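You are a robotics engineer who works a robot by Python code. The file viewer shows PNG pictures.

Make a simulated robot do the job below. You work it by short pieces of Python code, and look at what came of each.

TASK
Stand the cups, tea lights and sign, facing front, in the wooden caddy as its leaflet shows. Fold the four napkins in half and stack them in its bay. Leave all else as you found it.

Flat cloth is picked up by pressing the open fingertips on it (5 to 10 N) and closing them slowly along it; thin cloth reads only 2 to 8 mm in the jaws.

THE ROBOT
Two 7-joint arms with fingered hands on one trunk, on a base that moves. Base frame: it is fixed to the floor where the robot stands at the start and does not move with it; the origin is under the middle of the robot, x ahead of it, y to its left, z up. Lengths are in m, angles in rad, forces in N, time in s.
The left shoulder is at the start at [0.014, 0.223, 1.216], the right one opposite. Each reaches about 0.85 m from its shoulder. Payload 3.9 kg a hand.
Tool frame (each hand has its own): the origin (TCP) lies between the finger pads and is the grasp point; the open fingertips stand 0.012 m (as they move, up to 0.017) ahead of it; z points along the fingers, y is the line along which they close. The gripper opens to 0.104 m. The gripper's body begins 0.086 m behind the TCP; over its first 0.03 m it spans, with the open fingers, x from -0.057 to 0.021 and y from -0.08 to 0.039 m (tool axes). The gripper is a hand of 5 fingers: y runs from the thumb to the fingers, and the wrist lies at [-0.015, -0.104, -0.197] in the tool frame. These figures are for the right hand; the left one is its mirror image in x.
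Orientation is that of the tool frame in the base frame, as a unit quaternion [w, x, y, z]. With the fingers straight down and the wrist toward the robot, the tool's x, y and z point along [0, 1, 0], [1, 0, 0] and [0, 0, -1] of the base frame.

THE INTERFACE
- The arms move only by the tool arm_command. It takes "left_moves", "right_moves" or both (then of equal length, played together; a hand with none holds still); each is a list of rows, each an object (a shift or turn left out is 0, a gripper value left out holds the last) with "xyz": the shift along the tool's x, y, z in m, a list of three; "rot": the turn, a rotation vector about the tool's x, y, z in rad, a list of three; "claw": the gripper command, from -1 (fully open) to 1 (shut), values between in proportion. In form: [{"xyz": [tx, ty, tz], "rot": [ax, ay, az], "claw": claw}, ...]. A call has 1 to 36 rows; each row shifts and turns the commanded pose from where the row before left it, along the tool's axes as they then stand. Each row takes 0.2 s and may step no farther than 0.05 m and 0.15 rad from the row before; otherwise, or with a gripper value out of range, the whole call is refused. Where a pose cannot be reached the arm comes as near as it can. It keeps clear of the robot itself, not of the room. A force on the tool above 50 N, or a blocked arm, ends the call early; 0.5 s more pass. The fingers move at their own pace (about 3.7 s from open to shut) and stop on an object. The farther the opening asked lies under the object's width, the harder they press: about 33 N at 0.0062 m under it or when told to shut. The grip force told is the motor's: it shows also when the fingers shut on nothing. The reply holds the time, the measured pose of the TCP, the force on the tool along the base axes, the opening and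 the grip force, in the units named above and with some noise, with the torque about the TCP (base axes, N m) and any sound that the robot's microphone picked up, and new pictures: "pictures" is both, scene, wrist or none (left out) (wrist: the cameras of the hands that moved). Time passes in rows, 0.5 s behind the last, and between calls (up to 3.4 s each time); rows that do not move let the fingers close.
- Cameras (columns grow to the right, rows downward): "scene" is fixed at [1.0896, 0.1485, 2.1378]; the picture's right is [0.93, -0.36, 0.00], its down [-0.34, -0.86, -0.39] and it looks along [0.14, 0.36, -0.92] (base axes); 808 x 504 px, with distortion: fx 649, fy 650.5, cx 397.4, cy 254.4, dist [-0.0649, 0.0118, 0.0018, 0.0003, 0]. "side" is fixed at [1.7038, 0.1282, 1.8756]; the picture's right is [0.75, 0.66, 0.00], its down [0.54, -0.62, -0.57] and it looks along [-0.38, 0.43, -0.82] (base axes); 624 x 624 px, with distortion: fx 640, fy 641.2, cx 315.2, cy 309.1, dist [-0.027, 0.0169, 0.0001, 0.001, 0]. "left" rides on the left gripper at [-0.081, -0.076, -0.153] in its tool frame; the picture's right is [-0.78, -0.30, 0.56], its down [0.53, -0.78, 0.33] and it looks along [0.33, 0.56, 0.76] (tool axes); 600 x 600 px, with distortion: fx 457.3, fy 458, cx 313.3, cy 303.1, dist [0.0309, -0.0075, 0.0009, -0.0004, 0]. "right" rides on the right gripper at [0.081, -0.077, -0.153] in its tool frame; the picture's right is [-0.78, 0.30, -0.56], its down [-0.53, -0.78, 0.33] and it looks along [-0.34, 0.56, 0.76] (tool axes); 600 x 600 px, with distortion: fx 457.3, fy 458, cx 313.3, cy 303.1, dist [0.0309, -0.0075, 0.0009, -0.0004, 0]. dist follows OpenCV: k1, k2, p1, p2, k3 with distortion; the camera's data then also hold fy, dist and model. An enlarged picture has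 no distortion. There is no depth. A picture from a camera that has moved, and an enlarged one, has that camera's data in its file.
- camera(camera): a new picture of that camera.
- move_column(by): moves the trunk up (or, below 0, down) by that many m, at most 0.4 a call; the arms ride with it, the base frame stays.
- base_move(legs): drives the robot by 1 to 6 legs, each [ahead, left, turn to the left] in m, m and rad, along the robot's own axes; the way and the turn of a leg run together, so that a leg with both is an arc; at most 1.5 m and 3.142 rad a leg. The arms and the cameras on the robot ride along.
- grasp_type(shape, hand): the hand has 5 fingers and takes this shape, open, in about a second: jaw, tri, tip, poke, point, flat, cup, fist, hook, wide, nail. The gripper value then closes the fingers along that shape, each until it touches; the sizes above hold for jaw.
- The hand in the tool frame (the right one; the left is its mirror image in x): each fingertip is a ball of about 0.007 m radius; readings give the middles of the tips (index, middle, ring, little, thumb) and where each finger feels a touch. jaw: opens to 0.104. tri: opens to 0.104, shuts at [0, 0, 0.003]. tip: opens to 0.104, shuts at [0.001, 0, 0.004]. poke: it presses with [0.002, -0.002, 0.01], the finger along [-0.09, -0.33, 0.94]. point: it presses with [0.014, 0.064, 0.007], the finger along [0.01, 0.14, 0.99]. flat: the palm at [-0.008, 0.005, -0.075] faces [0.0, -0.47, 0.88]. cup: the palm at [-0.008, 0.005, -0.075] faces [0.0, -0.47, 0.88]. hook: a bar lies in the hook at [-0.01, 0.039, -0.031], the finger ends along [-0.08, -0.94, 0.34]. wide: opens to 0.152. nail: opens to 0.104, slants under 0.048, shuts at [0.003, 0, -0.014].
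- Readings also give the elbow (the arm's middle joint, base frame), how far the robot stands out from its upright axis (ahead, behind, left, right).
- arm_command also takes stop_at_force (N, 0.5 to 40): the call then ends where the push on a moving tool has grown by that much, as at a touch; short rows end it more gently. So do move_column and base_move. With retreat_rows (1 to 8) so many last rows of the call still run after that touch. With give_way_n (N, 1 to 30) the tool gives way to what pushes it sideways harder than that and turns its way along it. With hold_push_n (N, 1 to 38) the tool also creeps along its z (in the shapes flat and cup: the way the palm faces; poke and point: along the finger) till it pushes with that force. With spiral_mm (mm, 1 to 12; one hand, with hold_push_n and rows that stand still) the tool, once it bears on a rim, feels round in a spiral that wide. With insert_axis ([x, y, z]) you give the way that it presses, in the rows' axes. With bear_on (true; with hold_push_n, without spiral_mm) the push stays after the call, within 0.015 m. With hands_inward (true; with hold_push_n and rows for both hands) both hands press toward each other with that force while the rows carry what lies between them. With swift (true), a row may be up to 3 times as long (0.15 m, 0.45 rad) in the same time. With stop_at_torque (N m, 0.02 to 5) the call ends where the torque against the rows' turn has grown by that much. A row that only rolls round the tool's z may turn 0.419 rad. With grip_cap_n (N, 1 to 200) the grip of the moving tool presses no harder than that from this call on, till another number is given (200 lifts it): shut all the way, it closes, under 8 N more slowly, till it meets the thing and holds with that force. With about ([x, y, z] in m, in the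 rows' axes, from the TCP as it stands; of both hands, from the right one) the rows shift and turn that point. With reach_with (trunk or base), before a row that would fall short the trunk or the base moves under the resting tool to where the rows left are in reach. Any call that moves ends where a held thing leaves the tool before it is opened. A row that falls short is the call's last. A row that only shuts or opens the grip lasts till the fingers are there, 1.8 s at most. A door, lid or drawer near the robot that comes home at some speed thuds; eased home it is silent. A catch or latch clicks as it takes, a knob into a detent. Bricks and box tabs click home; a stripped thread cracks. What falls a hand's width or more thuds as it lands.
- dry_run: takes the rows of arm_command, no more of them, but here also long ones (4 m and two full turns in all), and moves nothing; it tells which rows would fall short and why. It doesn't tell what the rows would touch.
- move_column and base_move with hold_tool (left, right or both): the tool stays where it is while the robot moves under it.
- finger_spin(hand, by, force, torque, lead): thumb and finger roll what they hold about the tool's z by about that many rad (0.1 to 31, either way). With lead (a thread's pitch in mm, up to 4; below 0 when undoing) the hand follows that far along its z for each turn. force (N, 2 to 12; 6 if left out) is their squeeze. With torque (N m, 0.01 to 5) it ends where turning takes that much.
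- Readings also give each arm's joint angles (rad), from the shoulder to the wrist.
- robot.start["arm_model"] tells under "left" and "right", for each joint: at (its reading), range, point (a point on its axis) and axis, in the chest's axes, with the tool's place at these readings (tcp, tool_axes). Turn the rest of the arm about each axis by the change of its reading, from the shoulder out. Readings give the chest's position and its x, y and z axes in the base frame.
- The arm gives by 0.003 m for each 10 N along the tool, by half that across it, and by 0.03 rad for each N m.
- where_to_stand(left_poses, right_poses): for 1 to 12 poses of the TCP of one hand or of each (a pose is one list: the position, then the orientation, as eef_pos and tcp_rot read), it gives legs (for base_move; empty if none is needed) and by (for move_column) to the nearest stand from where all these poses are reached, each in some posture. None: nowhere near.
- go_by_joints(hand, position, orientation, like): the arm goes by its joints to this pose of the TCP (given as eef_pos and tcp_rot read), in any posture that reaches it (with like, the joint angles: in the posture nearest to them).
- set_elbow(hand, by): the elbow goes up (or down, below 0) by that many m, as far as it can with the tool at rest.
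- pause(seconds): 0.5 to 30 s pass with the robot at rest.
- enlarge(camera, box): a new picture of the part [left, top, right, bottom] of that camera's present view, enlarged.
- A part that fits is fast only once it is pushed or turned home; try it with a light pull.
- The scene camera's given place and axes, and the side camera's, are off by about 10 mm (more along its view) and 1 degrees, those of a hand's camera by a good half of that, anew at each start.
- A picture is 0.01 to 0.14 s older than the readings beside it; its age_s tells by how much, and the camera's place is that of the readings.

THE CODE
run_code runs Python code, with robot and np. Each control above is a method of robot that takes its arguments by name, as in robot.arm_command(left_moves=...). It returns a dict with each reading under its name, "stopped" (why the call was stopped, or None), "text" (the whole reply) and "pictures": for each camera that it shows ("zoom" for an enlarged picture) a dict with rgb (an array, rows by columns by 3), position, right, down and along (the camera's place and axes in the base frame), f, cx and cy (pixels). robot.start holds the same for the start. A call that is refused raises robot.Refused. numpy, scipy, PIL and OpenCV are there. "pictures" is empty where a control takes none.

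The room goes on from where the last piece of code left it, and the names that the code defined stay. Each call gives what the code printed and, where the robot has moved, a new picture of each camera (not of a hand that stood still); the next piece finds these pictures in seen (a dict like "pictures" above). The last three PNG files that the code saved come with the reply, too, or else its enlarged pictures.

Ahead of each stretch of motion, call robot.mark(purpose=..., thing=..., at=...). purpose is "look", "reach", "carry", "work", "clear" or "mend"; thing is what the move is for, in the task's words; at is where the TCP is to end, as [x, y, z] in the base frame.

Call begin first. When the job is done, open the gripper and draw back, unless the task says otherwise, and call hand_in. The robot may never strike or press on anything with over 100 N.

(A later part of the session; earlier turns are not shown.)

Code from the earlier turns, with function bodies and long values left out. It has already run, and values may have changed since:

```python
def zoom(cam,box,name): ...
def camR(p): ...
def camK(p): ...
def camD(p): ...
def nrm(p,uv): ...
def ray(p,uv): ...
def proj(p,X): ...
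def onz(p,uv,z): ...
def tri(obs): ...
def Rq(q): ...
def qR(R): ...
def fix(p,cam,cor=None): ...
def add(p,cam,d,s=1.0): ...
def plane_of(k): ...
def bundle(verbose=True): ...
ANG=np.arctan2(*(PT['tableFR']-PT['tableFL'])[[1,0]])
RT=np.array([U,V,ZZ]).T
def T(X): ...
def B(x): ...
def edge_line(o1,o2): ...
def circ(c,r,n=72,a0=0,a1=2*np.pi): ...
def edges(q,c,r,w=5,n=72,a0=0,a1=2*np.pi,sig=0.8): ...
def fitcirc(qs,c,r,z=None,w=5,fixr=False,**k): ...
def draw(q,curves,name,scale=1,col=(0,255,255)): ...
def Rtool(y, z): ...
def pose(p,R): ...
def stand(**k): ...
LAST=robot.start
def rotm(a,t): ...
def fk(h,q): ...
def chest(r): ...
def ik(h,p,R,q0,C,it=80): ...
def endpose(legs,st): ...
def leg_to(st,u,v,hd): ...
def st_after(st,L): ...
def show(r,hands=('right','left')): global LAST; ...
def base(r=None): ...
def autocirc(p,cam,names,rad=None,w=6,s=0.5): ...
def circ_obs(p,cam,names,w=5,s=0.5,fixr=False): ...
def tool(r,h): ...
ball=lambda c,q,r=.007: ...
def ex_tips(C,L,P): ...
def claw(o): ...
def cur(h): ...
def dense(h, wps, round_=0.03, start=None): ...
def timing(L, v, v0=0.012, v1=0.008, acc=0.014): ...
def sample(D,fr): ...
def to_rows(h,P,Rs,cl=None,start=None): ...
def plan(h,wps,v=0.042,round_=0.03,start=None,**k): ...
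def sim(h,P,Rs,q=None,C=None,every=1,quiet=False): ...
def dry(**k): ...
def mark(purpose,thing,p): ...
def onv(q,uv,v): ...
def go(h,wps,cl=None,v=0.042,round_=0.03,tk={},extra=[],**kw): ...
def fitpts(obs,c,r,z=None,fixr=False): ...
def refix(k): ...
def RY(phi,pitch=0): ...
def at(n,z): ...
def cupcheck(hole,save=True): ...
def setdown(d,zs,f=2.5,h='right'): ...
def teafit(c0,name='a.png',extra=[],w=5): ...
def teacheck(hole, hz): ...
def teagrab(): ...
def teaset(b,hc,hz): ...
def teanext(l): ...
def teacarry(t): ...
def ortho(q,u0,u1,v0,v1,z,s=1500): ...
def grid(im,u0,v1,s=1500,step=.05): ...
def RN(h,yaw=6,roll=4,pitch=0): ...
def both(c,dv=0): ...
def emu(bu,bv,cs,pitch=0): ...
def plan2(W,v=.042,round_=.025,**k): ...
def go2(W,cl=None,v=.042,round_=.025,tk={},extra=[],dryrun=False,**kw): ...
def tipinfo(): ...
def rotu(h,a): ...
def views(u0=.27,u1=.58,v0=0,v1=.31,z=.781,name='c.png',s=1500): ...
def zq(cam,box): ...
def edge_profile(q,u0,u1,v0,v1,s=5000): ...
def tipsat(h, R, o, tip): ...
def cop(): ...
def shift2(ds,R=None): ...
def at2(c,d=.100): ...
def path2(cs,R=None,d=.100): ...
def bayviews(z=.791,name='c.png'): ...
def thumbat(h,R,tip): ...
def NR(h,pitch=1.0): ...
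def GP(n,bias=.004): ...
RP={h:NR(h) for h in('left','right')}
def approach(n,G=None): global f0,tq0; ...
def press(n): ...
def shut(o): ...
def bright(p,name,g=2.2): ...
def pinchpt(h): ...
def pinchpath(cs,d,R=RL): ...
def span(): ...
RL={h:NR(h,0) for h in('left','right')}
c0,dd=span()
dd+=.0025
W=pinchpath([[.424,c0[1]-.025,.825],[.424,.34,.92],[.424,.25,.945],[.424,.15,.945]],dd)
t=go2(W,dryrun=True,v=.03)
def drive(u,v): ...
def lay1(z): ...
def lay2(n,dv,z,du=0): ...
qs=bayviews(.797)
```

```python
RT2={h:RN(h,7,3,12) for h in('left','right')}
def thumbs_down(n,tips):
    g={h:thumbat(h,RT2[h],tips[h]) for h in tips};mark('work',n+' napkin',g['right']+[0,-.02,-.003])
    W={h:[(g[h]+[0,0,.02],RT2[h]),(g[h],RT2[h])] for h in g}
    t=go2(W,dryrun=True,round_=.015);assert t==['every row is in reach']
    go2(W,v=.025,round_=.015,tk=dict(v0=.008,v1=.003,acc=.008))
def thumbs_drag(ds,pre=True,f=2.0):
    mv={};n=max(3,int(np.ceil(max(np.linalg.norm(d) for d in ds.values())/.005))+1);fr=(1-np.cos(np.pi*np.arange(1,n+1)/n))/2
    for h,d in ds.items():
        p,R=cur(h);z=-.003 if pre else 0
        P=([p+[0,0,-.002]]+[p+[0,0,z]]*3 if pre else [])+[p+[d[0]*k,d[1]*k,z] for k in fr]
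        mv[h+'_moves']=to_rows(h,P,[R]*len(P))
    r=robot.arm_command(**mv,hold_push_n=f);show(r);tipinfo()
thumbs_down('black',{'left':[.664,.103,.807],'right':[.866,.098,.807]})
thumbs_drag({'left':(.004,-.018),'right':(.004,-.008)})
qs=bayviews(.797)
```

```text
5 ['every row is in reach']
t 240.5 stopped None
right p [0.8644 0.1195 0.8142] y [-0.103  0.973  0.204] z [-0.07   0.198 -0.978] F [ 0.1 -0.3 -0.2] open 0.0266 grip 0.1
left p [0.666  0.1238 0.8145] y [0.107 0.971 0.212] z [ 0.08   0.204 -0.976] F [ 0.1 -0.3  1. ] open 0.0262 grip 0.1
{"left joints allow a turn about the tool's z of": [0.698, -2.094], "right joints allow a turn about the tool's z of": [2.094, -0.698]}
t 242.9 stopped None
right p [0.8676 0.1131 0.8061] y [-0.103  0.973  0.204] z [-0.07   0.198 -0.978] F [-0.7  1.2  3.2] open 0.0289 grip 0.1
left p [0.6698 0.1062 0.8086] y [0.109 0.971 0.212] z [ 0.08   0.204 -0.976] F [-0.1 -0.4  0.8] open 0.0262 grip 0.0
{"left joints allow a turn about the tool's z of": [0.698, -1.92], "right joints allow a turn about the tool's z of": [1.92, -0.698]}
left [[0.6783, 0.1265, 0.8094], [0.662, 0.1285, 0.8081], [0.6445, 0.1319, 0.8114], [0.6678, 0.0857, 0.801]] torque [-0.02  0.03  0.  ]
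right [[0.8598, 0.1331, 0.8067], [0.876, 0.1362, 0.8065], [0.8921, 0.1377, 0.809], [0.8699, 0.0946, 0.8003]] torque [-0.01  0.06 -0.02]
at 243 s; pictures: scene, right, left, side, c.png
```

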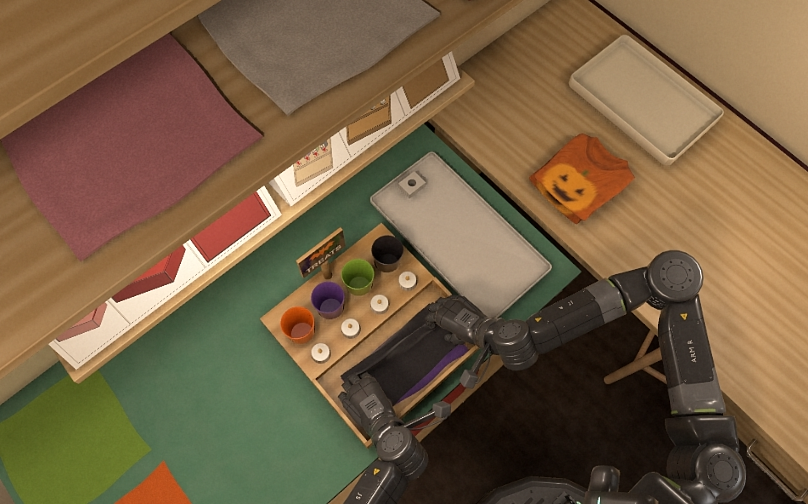

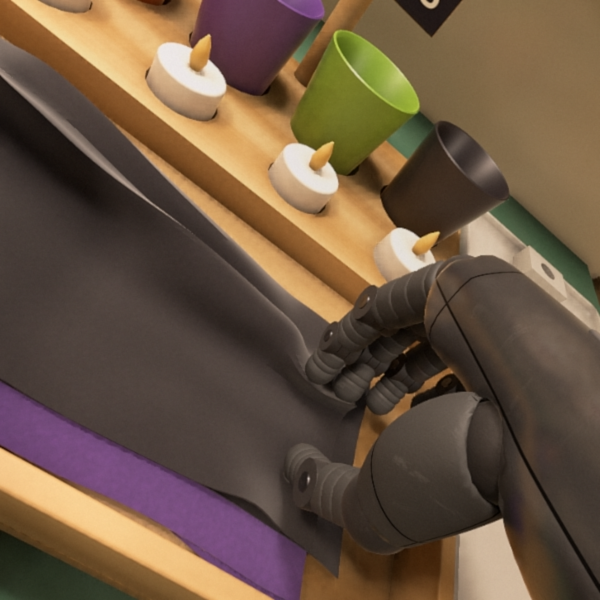

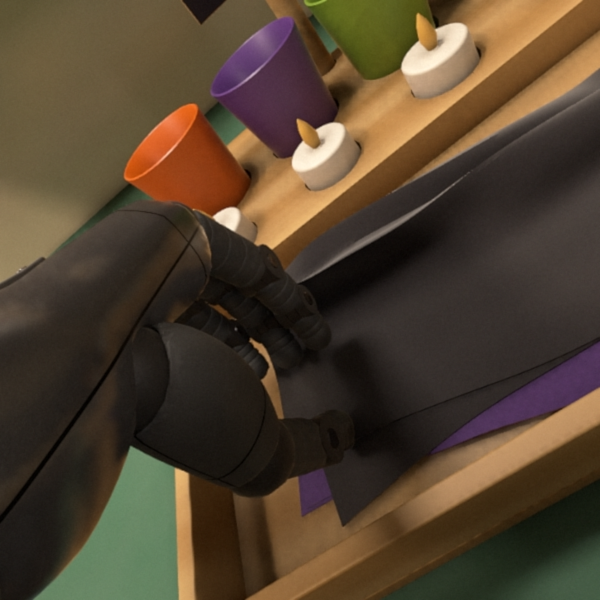

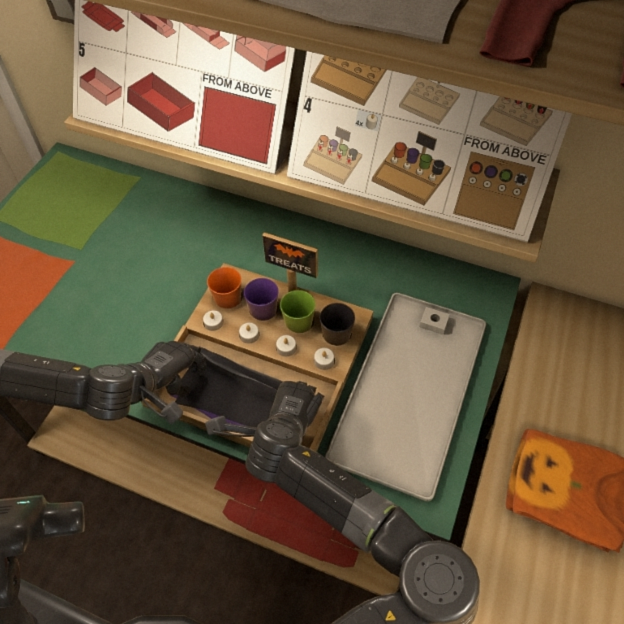

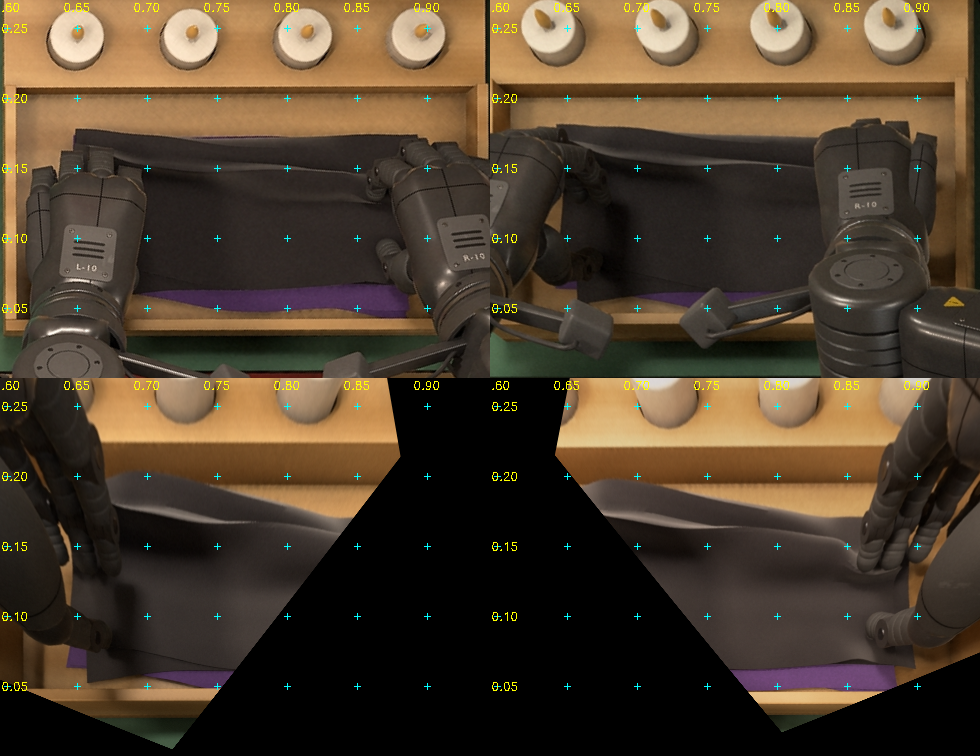

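```python
mark('mend','black napkin',cur('left')[0]+[.004,-.013,-.002])
p,R=cur('left')
r=go('left',[(p+[-.001,.004,.004],R),(p+[-.003,.016,.002],R)],v=.008,round_=.005,tk=dict(v0=.004,v1=.004))
mv={};n=7;fr=(1-np.cos(np.pi*np.arange(1,n+1)/n))/2
for h,d,z in(('left',(.006,-.027),-.004),('right',(.003,-.010),0)):
    p,R=cur(h);P=[p+[0,0,z*.6]]+[p+[0,0,z]]*4+[p+[d[0]*k,d[1]*k,z] for k in fr];mv[h+'_moves']=to_rows(h,P,[R]*len(P))
r=robot.arm_command(**mv,hold_push_n=3);show(r);tipinfo()
qs=bayviews(.797)
```

```text
t 244.0 stopped None
left p [0.6667 0.122  0.8102] y [0.106 0.972 0.21 ] z [ 0.081  0.202 -0.976] F [ 0.  -0.5  0.7] open 0.0262 grip 0.1
{"left joints allow a turn about the tool's z of": [0.698, -2.094]}
t 247.0 stopped None
right p [0.8714 0.1026 0.8049] y [-0.102  0.974  0.204] z [-0.069  0.198 -0.978] F [ 0.3 -0.2 -0.1] open 0.0243 grip 0.1
left p [0.6734 0.0964 0.8065] y [0.107 0.971 0.214] z [ 0.078  0.206 -0.975] F [-0.5  2.   5.5] open 0.0274 grip 0.0
{"left joints allow a turn about the tool's z of": [0.698, -1.92], "right joints allow a turn about the tool's z of": [1.92, -0.698]}
left [[0.6819, 0.1167, 0.8074], [0.6656, 0.1187, 0.8061], [0.6481, 0.122, 0.8094], [0.671, 0.0769, 0.7987]] torque [-0.1   0.04 -0.02]
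right [[0.8641, 0.116, 0.8056], [0.8805, 0.1208, 0.8054], [0.897, 0.1197, 0.8072], [0.8711, 0.0927, 0.8022]] torque [0.04 0.05 0.  ]
at 248 s; pictures: scene, right, left, side, c.png
```

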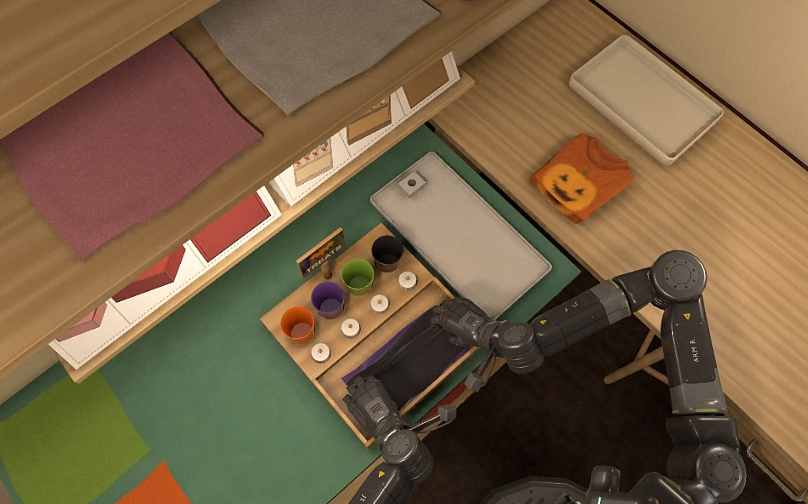

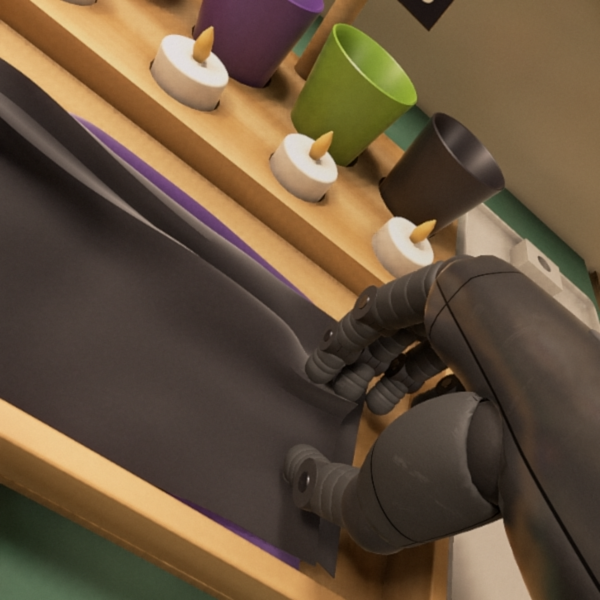

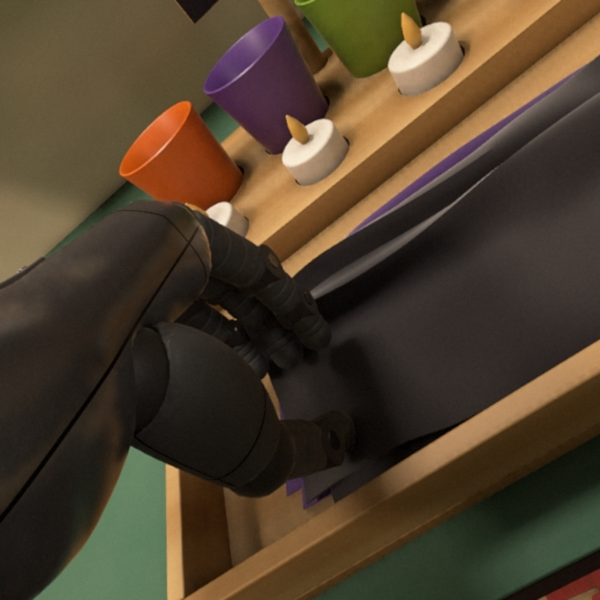

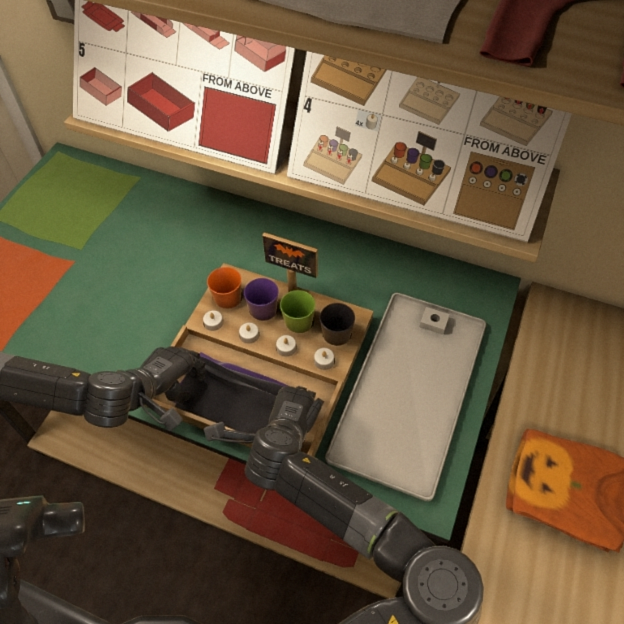

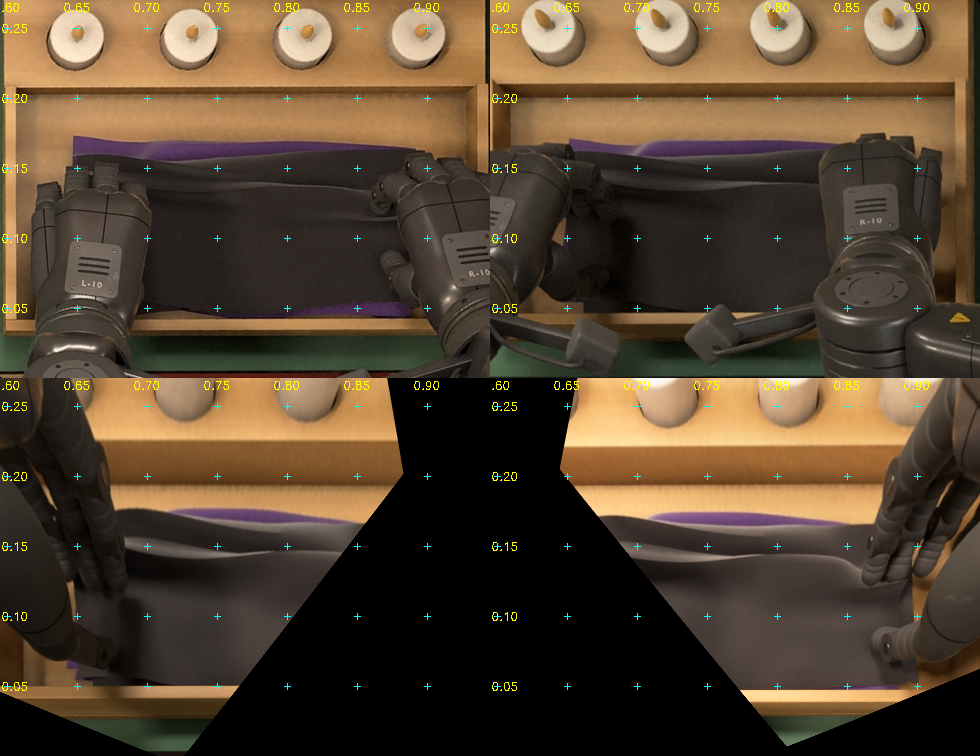

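```python
mark('clear','black napkin',[.867,.125,.92])
W={h:[(cur(h)[0]+[0,.002,.03],cur(h)[1]),(at2([.769,.125,.92],.098)[h],RP[h])] for h in('left','right')}
r=go2(W,[claw(.028)]*2+[claw(.08)]*20,v=.025,round_=.015,tk=dict(v0=.006,v1=.008,acc=.008))
qs=bayviews(.797)
bright(zoom('left',[280,230,600,600],'a.png'),'a.png',1.9);bright(zoom('right',[0,200,330,600],'b.png'),'b.png',1.9)
```

```text
t 250.5 stopped None
right p [0.8665 0.1269 0.9191] y [-0.125  0.992  0.016] z [-0.037  0.012 -0.999] F [ 0.2 -0.1 -0.1] open 0.0828 grip 0.2
left p [0.6712 0.1248 0.9182] y [0.118 0.993 0.016] z [ 0.04   0.011 -0.999] F [ 0.  -0.5  0.8] open 0.0825 grip 0.1
{"left joints allow a turn about the tool's z of": [2.269, -2.094], "right joints allow a turn about the tool's z of": [2.269, -2.269]}
at 251 s; pictures: scene, right, left, side, c.png, a.png, b.png
```

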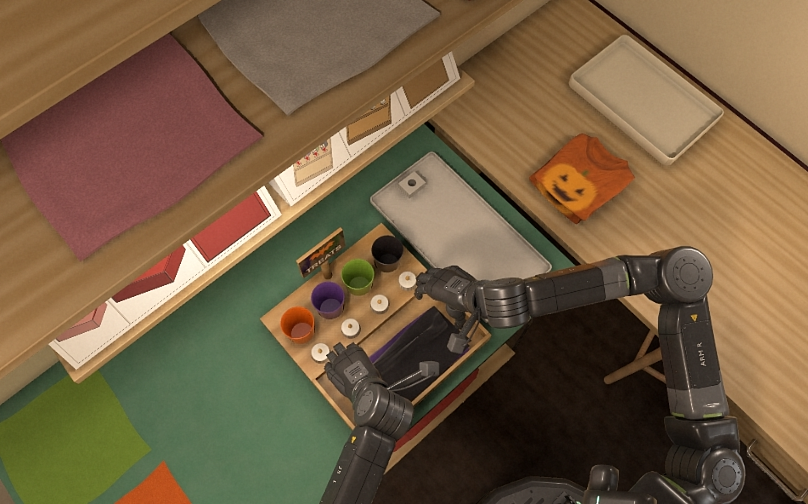

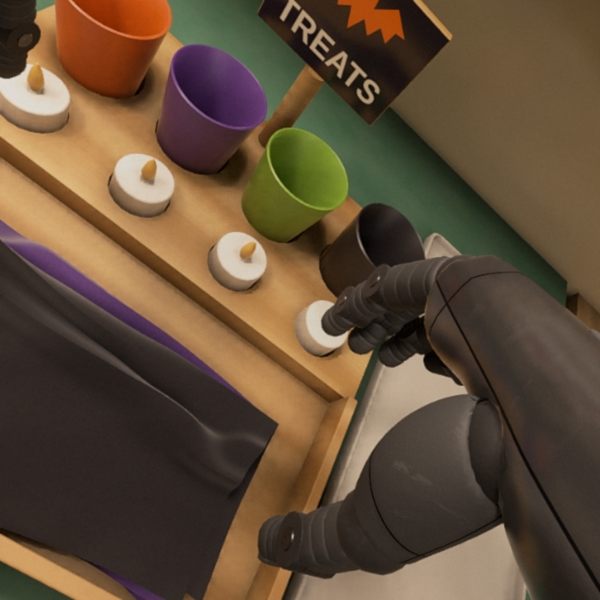

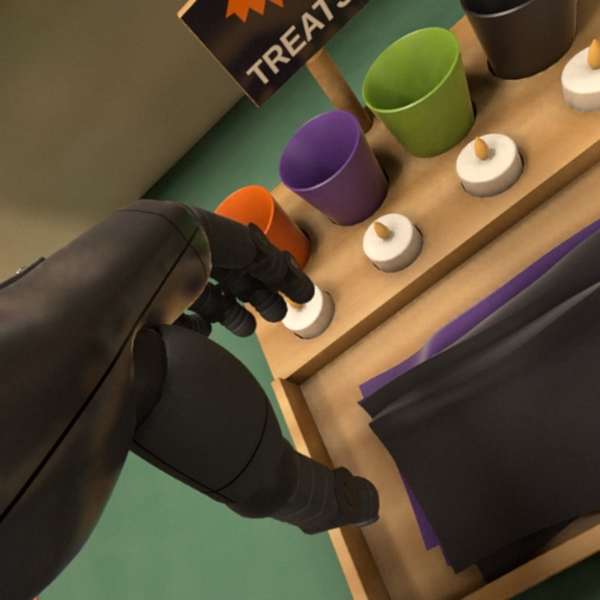

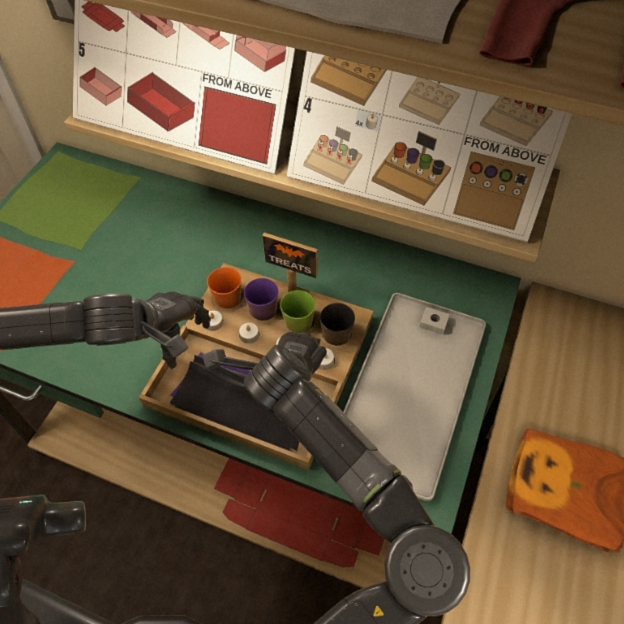

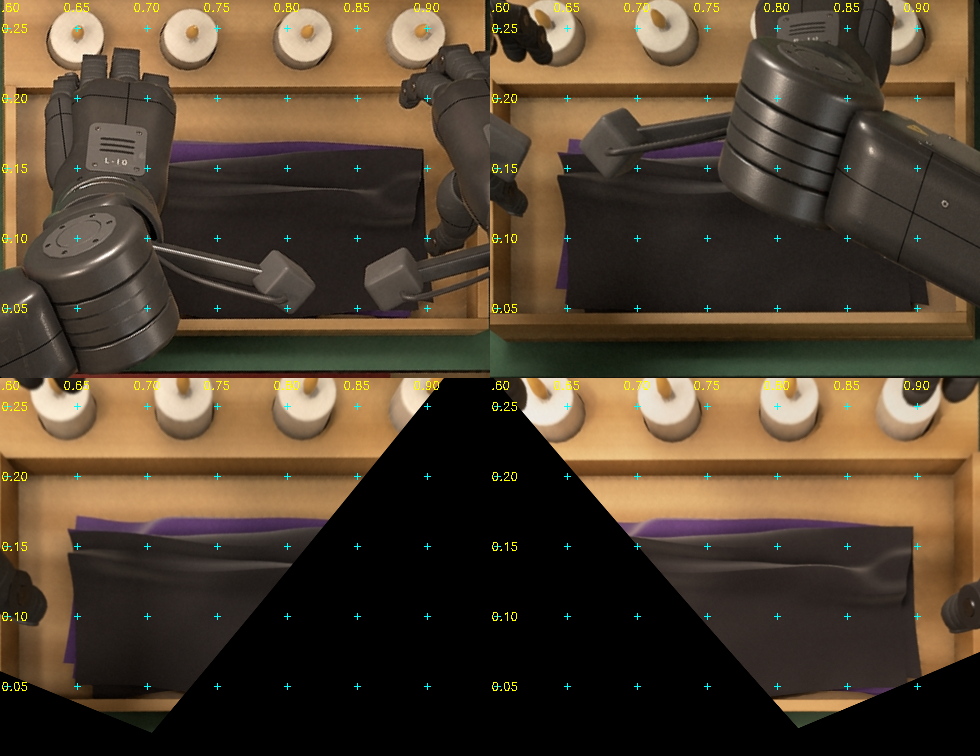

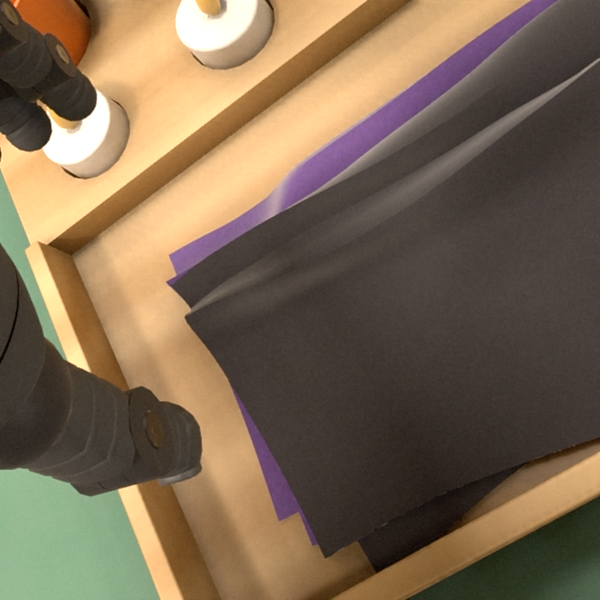

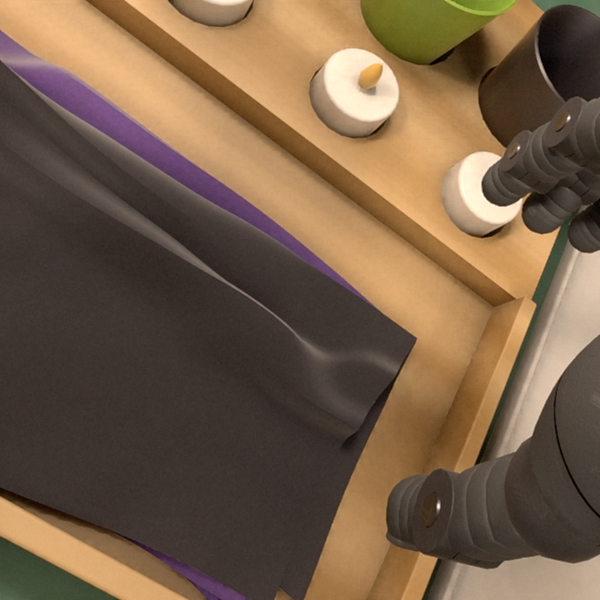

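```python
G=GP('orange',.008)
mark('reach','orange napkin',G['right']+[0,0,.792])
drive(.143,-.47)
qs=views(0,.31,0,.31)
approach('orange',G)
o=press('orange')
```

```text
t 254.1 stopped None
right p [0.2473 0.1265 0.9188] y [-0.125  0.992  0.016] z [-0.037  0.012 -0.999] F [ 0.4 -0.1 -0.1] open 0.0828 grip 0.2
left p [0.0523 0.1242 0.9182] y [0.116 0.993 0.016] z [ 0.04   0.011 -0.999] F [-0.1 -0.5  0.9] open 0.0825 grip 0.1
base [ 0.1455 -0.4779] 89.77625042325982 chest [ 0.1467 -0.4309  1.0027] [[-0.0, 0.968, -0.25], [-1.0, -0.0, 0.001], [0.001, 0.25, 0.968]] [0.68, 0.44, 0.46, 0.46] [-0.126, 0.265]
6 ['every row is in reach']
t 256.8 stopped None
right p [0.2397 0.1602 0.7982] y [-0.126  0.992  0.017] z [-0.037  0.012 -0.999] F [ 0.3 -0.2  0. ] open 0.0828 grip 0.1
left p [0.0442 0.1657 0.7976] y [0.116 0.993 0.016] z [ 0.042  0.011 -0.999] F [-0.4 -0.4  0.6] open 0.0825 grip 0.0
{"left joints allow a turn about the tool's z of": [1.92, -2.094], "right joints allow a turn about the tool's z of": [2.094, -2.094]}
left [[0.0552, 0.2113, 0.7949], [0.0383, 0.2144, 0.7939], [0.0214, 0.2163, 0.797], [0.039, 0.1176, 0.7939]] torque [ 0.   -0.02 -0.02]
right [[0.2276, 0.2061, 0.7959], [0.2453, 0.2084, 0.7946], [0.2607, 0.2107, 0.7981], [0.2455, 0.1136, 0.7944]] torque [0.02 0.03 0.  ]
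t 258.6 stopped None
right p [0.2399 0.1609 0.7924] y [-0.127  0.992  0.015] z [-0.037  0.01  -0.999] F [ 0.5 -0.6  4.9] open 0.0764 grip 1.4
left p [0.0445 0.1655 0.7924] y [0.116 0.993 0.016] z [ 0.042  0.011 -0.999] F [-0.1 -1.4  5.1] open 0.076 grip 1.7
{'left_mean force': [0.36, -2.07, 6.1], 'right_mean force': [1.12, -0.99, 6.14], "left joints allow a turn about the tool's z of": [1.92, -2.094], "right joints allow a turn about the tool's z of": [2.094, -2.094]}
left [[0.0562, 0.2083, 0.7893], [0.0392, 0.2119, 0.7887], [0.0212, 0.2089, 0.7922], [0.0392, 0.1204, 0.7892]] torque [-0.06  0.07  0.04]
right [[0.2279, 0.2022, 0.7894], [0.2445, 0.2063, 0.7887], [0.2614, 0.2037, 0.7923], [0.2456, 0.1167, 0.7891]] torque [-0.12  0.03 -0.01]
left Fz 4.5 cop -0.0114
right Fz 4.9 cop -0.0275
at 259 s; pictures: scene, right, left, side, c.png
```

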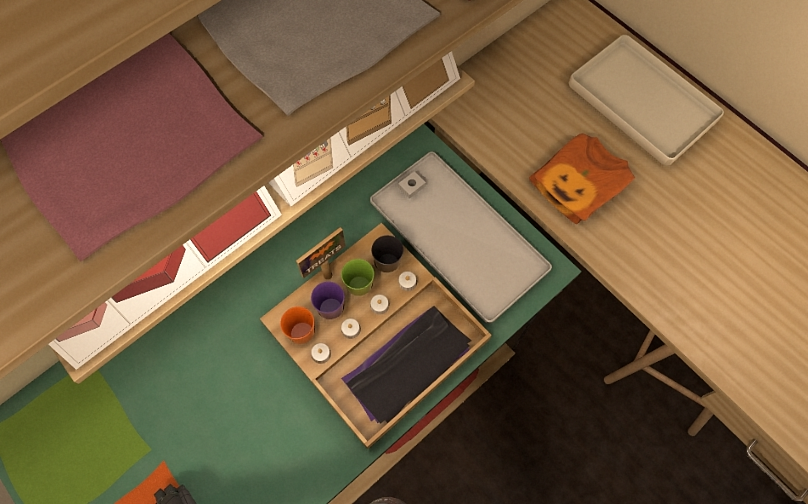

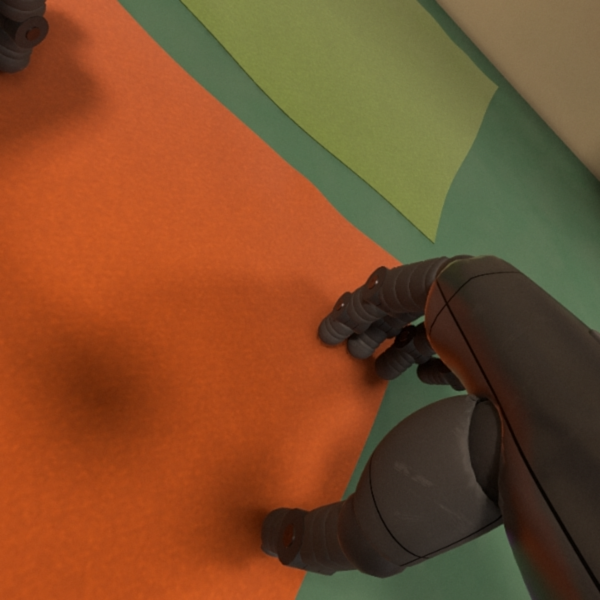

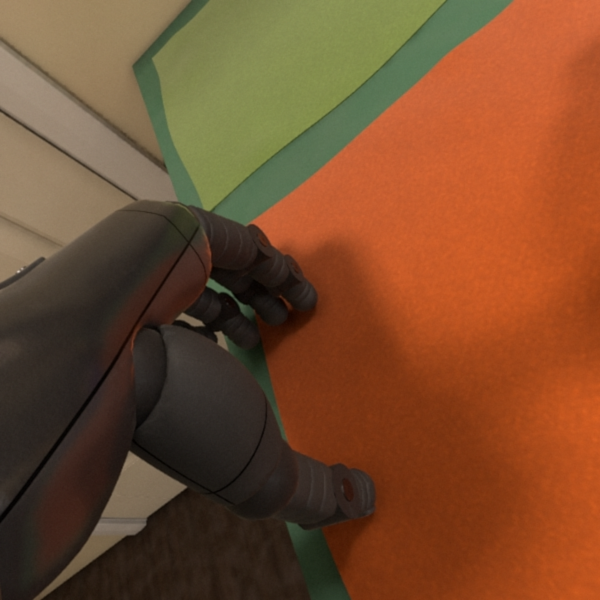

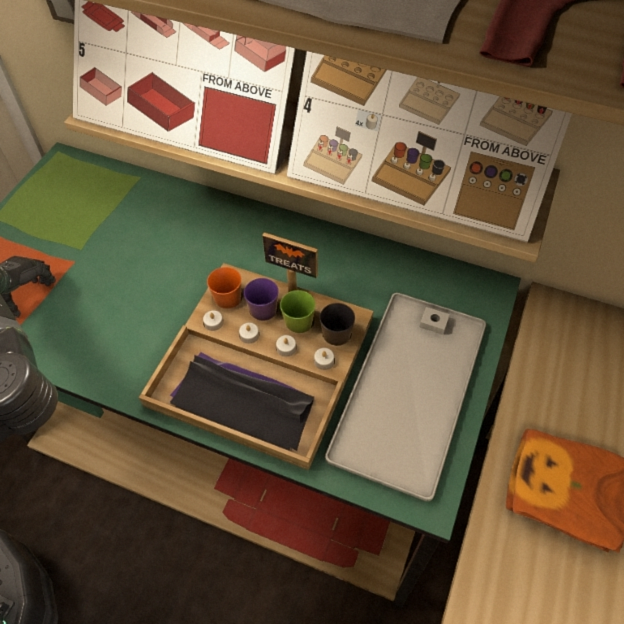

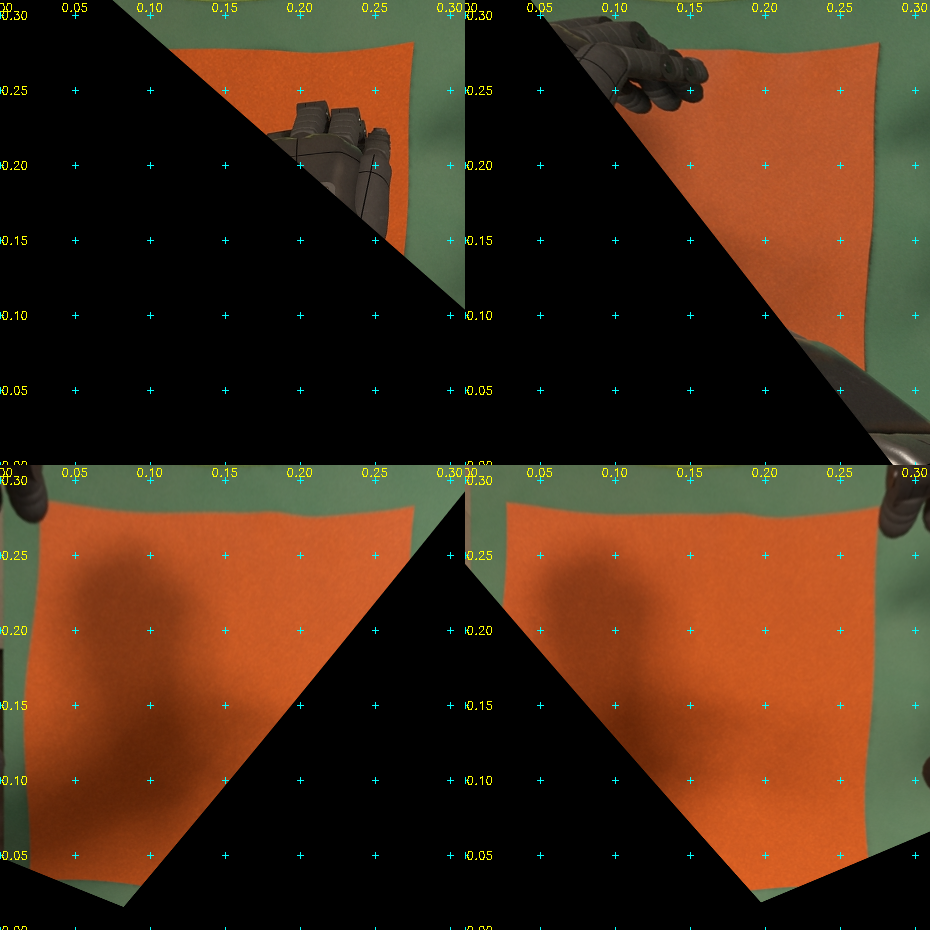

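```python
shut(o)
qs=views(0,.31,0,.31)
zoom('left',[240,290,440,460],'a.png');zoom('right',[210,340,400,520],'b.png');
```

```text
t 261.1 stopped None
right p [0.2399 0.162  0.7923] y [-0.128  0.992  0.018] z [-0.035  0.014 -0.999] F [-0.4  1.6  4.3] open 0.0274 grip 8.0
left p [0.0443 0.1665 0.7917] y [0.116 0.993 0.022] z [ 0.043  0.017 -0.999] F [1.  0.9 3.5] open 0.0293 grip 8.1
{'left_mean force': [0.42, -1.02, 4.64], 'right_mean force': [0.17, -0.12, 4.55], "left joints allow a turn about the tool's z of": [1.92, -2.094], "right joints allow a turn about the tool's z of": [2.094, -2.094]}
left [[0.052, 0.1817, 0.7892], [0.036, 0.1898, 0.7889], [0.0182, 0.1872, 0.7913], [0.0441, 0.1525, 0.7921]] torque [0.08 0.07 0.01]
right [[0.2326, 0.1782, 0.7897], [0.2478, 0.1831, 0.789], [0.2644, 0.1828, 0.7919], [0.2403, 0.1476, 0.7913]] torque [ 0.14 -0.04  0.04]
at 262 s; pictures: scene, right, left, side, c.png, a.png, b.png
```

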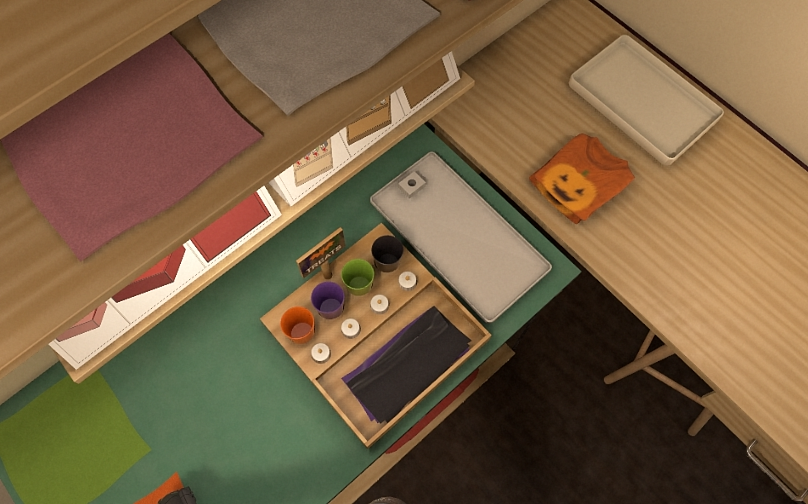

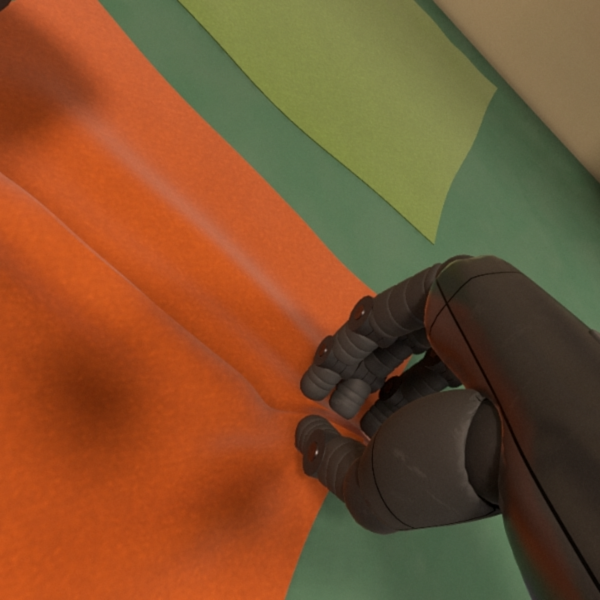

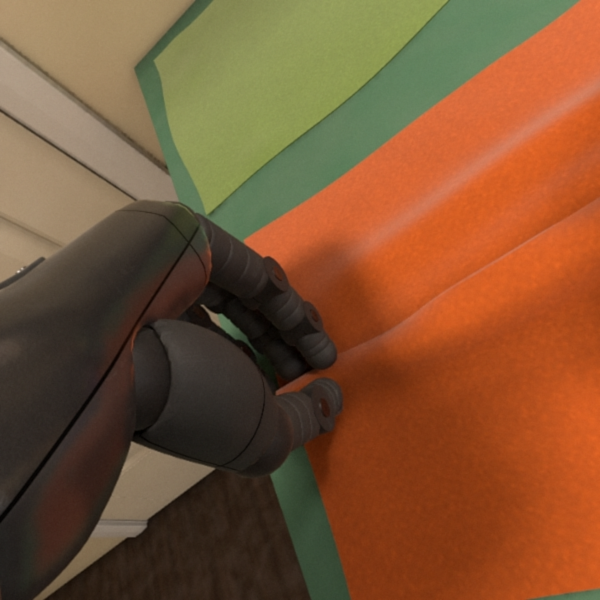

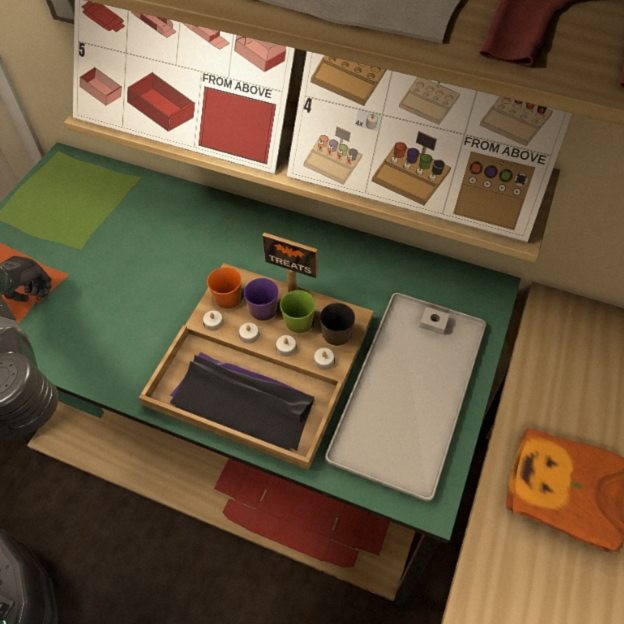

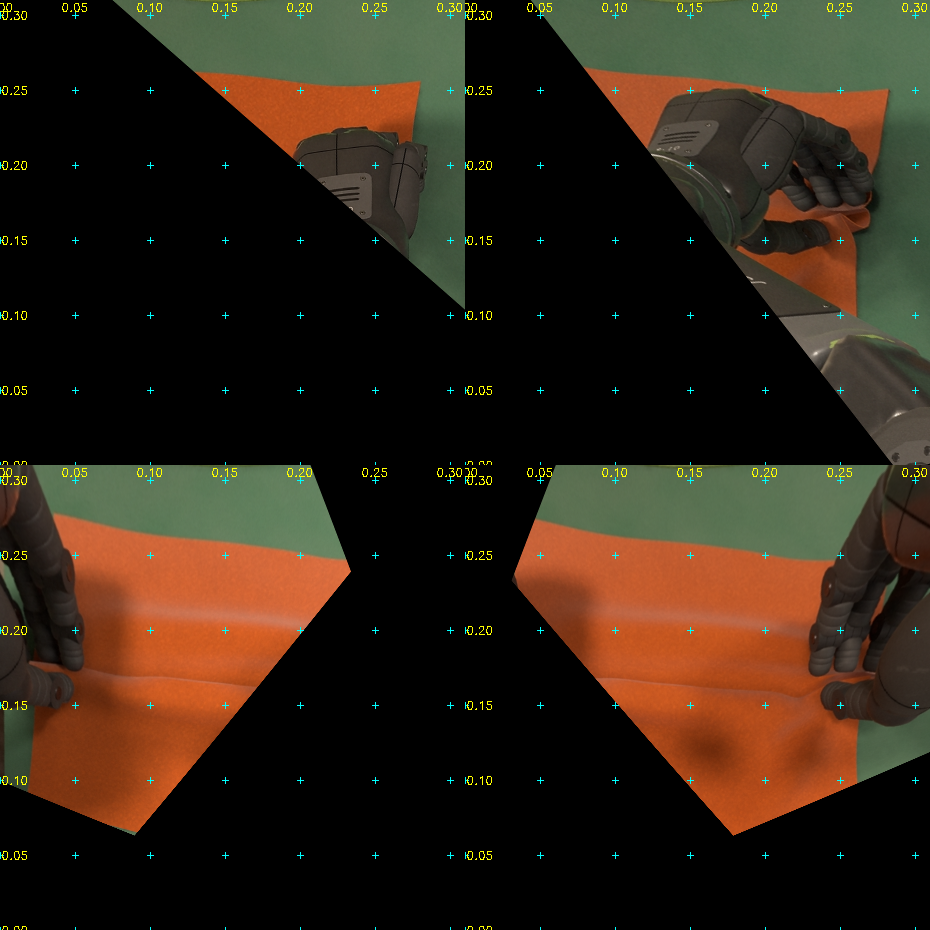

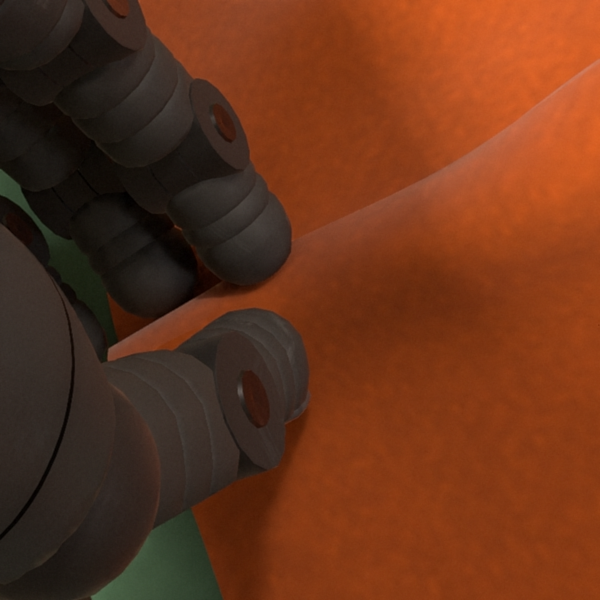

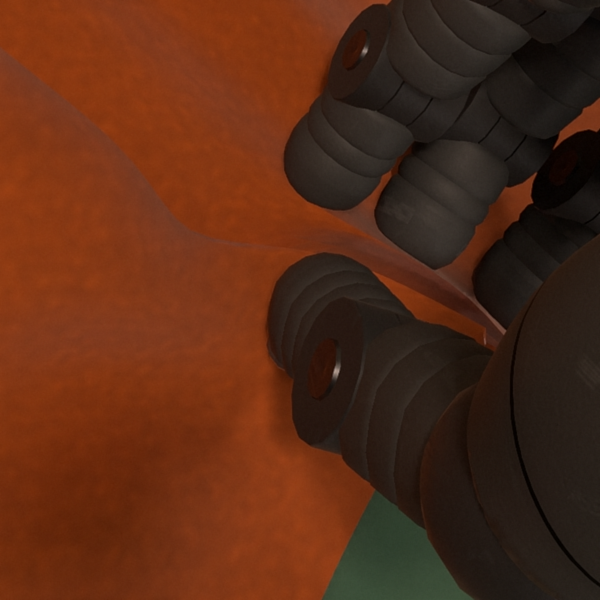

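```python
import inspect
mark('work','orange napkin',cur('right')[0])
r=robot.arm_command(left_moves=[{}]*6,right_moves=[{}]*6,hold_push_n=5,grip_cap_n=8);show(r);tipinfo()
for h in('left','right'): print(h,{k:v for k,v in r.items() if k.startswith(h) and 'touch' in k})
q=views(0,.3,0,.31)
```

```text
t 264.0 stopped None
right p [0.2397 0.1618 0.7931] y [-0.124  0.992  0.019] z [-0.039  0.014 -0.999] F [-0.4  1.8  5.6] open 0.0091 grip 8.0
left p [0.0446 0.1657 0.7925] y [0.118 0.993 0.019] z [ 0.044  0.014 -0.999] F [ 0.5 -1.4  6. ] open 0.008 grip 8.2
{'left_mean force': [0.47, -0.91, 5.36], 'right_mean force': [-0.53, 0.83, 5.66], "left joints allow a turn about the tool's z of": [1.92, -2.094], "right joints allow a turn about the tool's z of": [2.094, -2.094]}
left [[0.0517, 0.1725, 0.7901], [0.0346, 0.1771, 0.7887], [0.017, 0.1749, 0.7909], [0.0444, 0.1586, 0.7905]] torque [ 0.03 -0.    0.01]
right [[0.232, 0.1711, 0.7904], [0.2499, 0.1731, 0.7894], [0.2668, 0.1716, 0.7917], [0.2406, 0.155, 0.7919]] torque [ 0.06  0.09 -0.01]
left {}
right {}
at 264 s; pictures: scene, right, left, side, c.png
```

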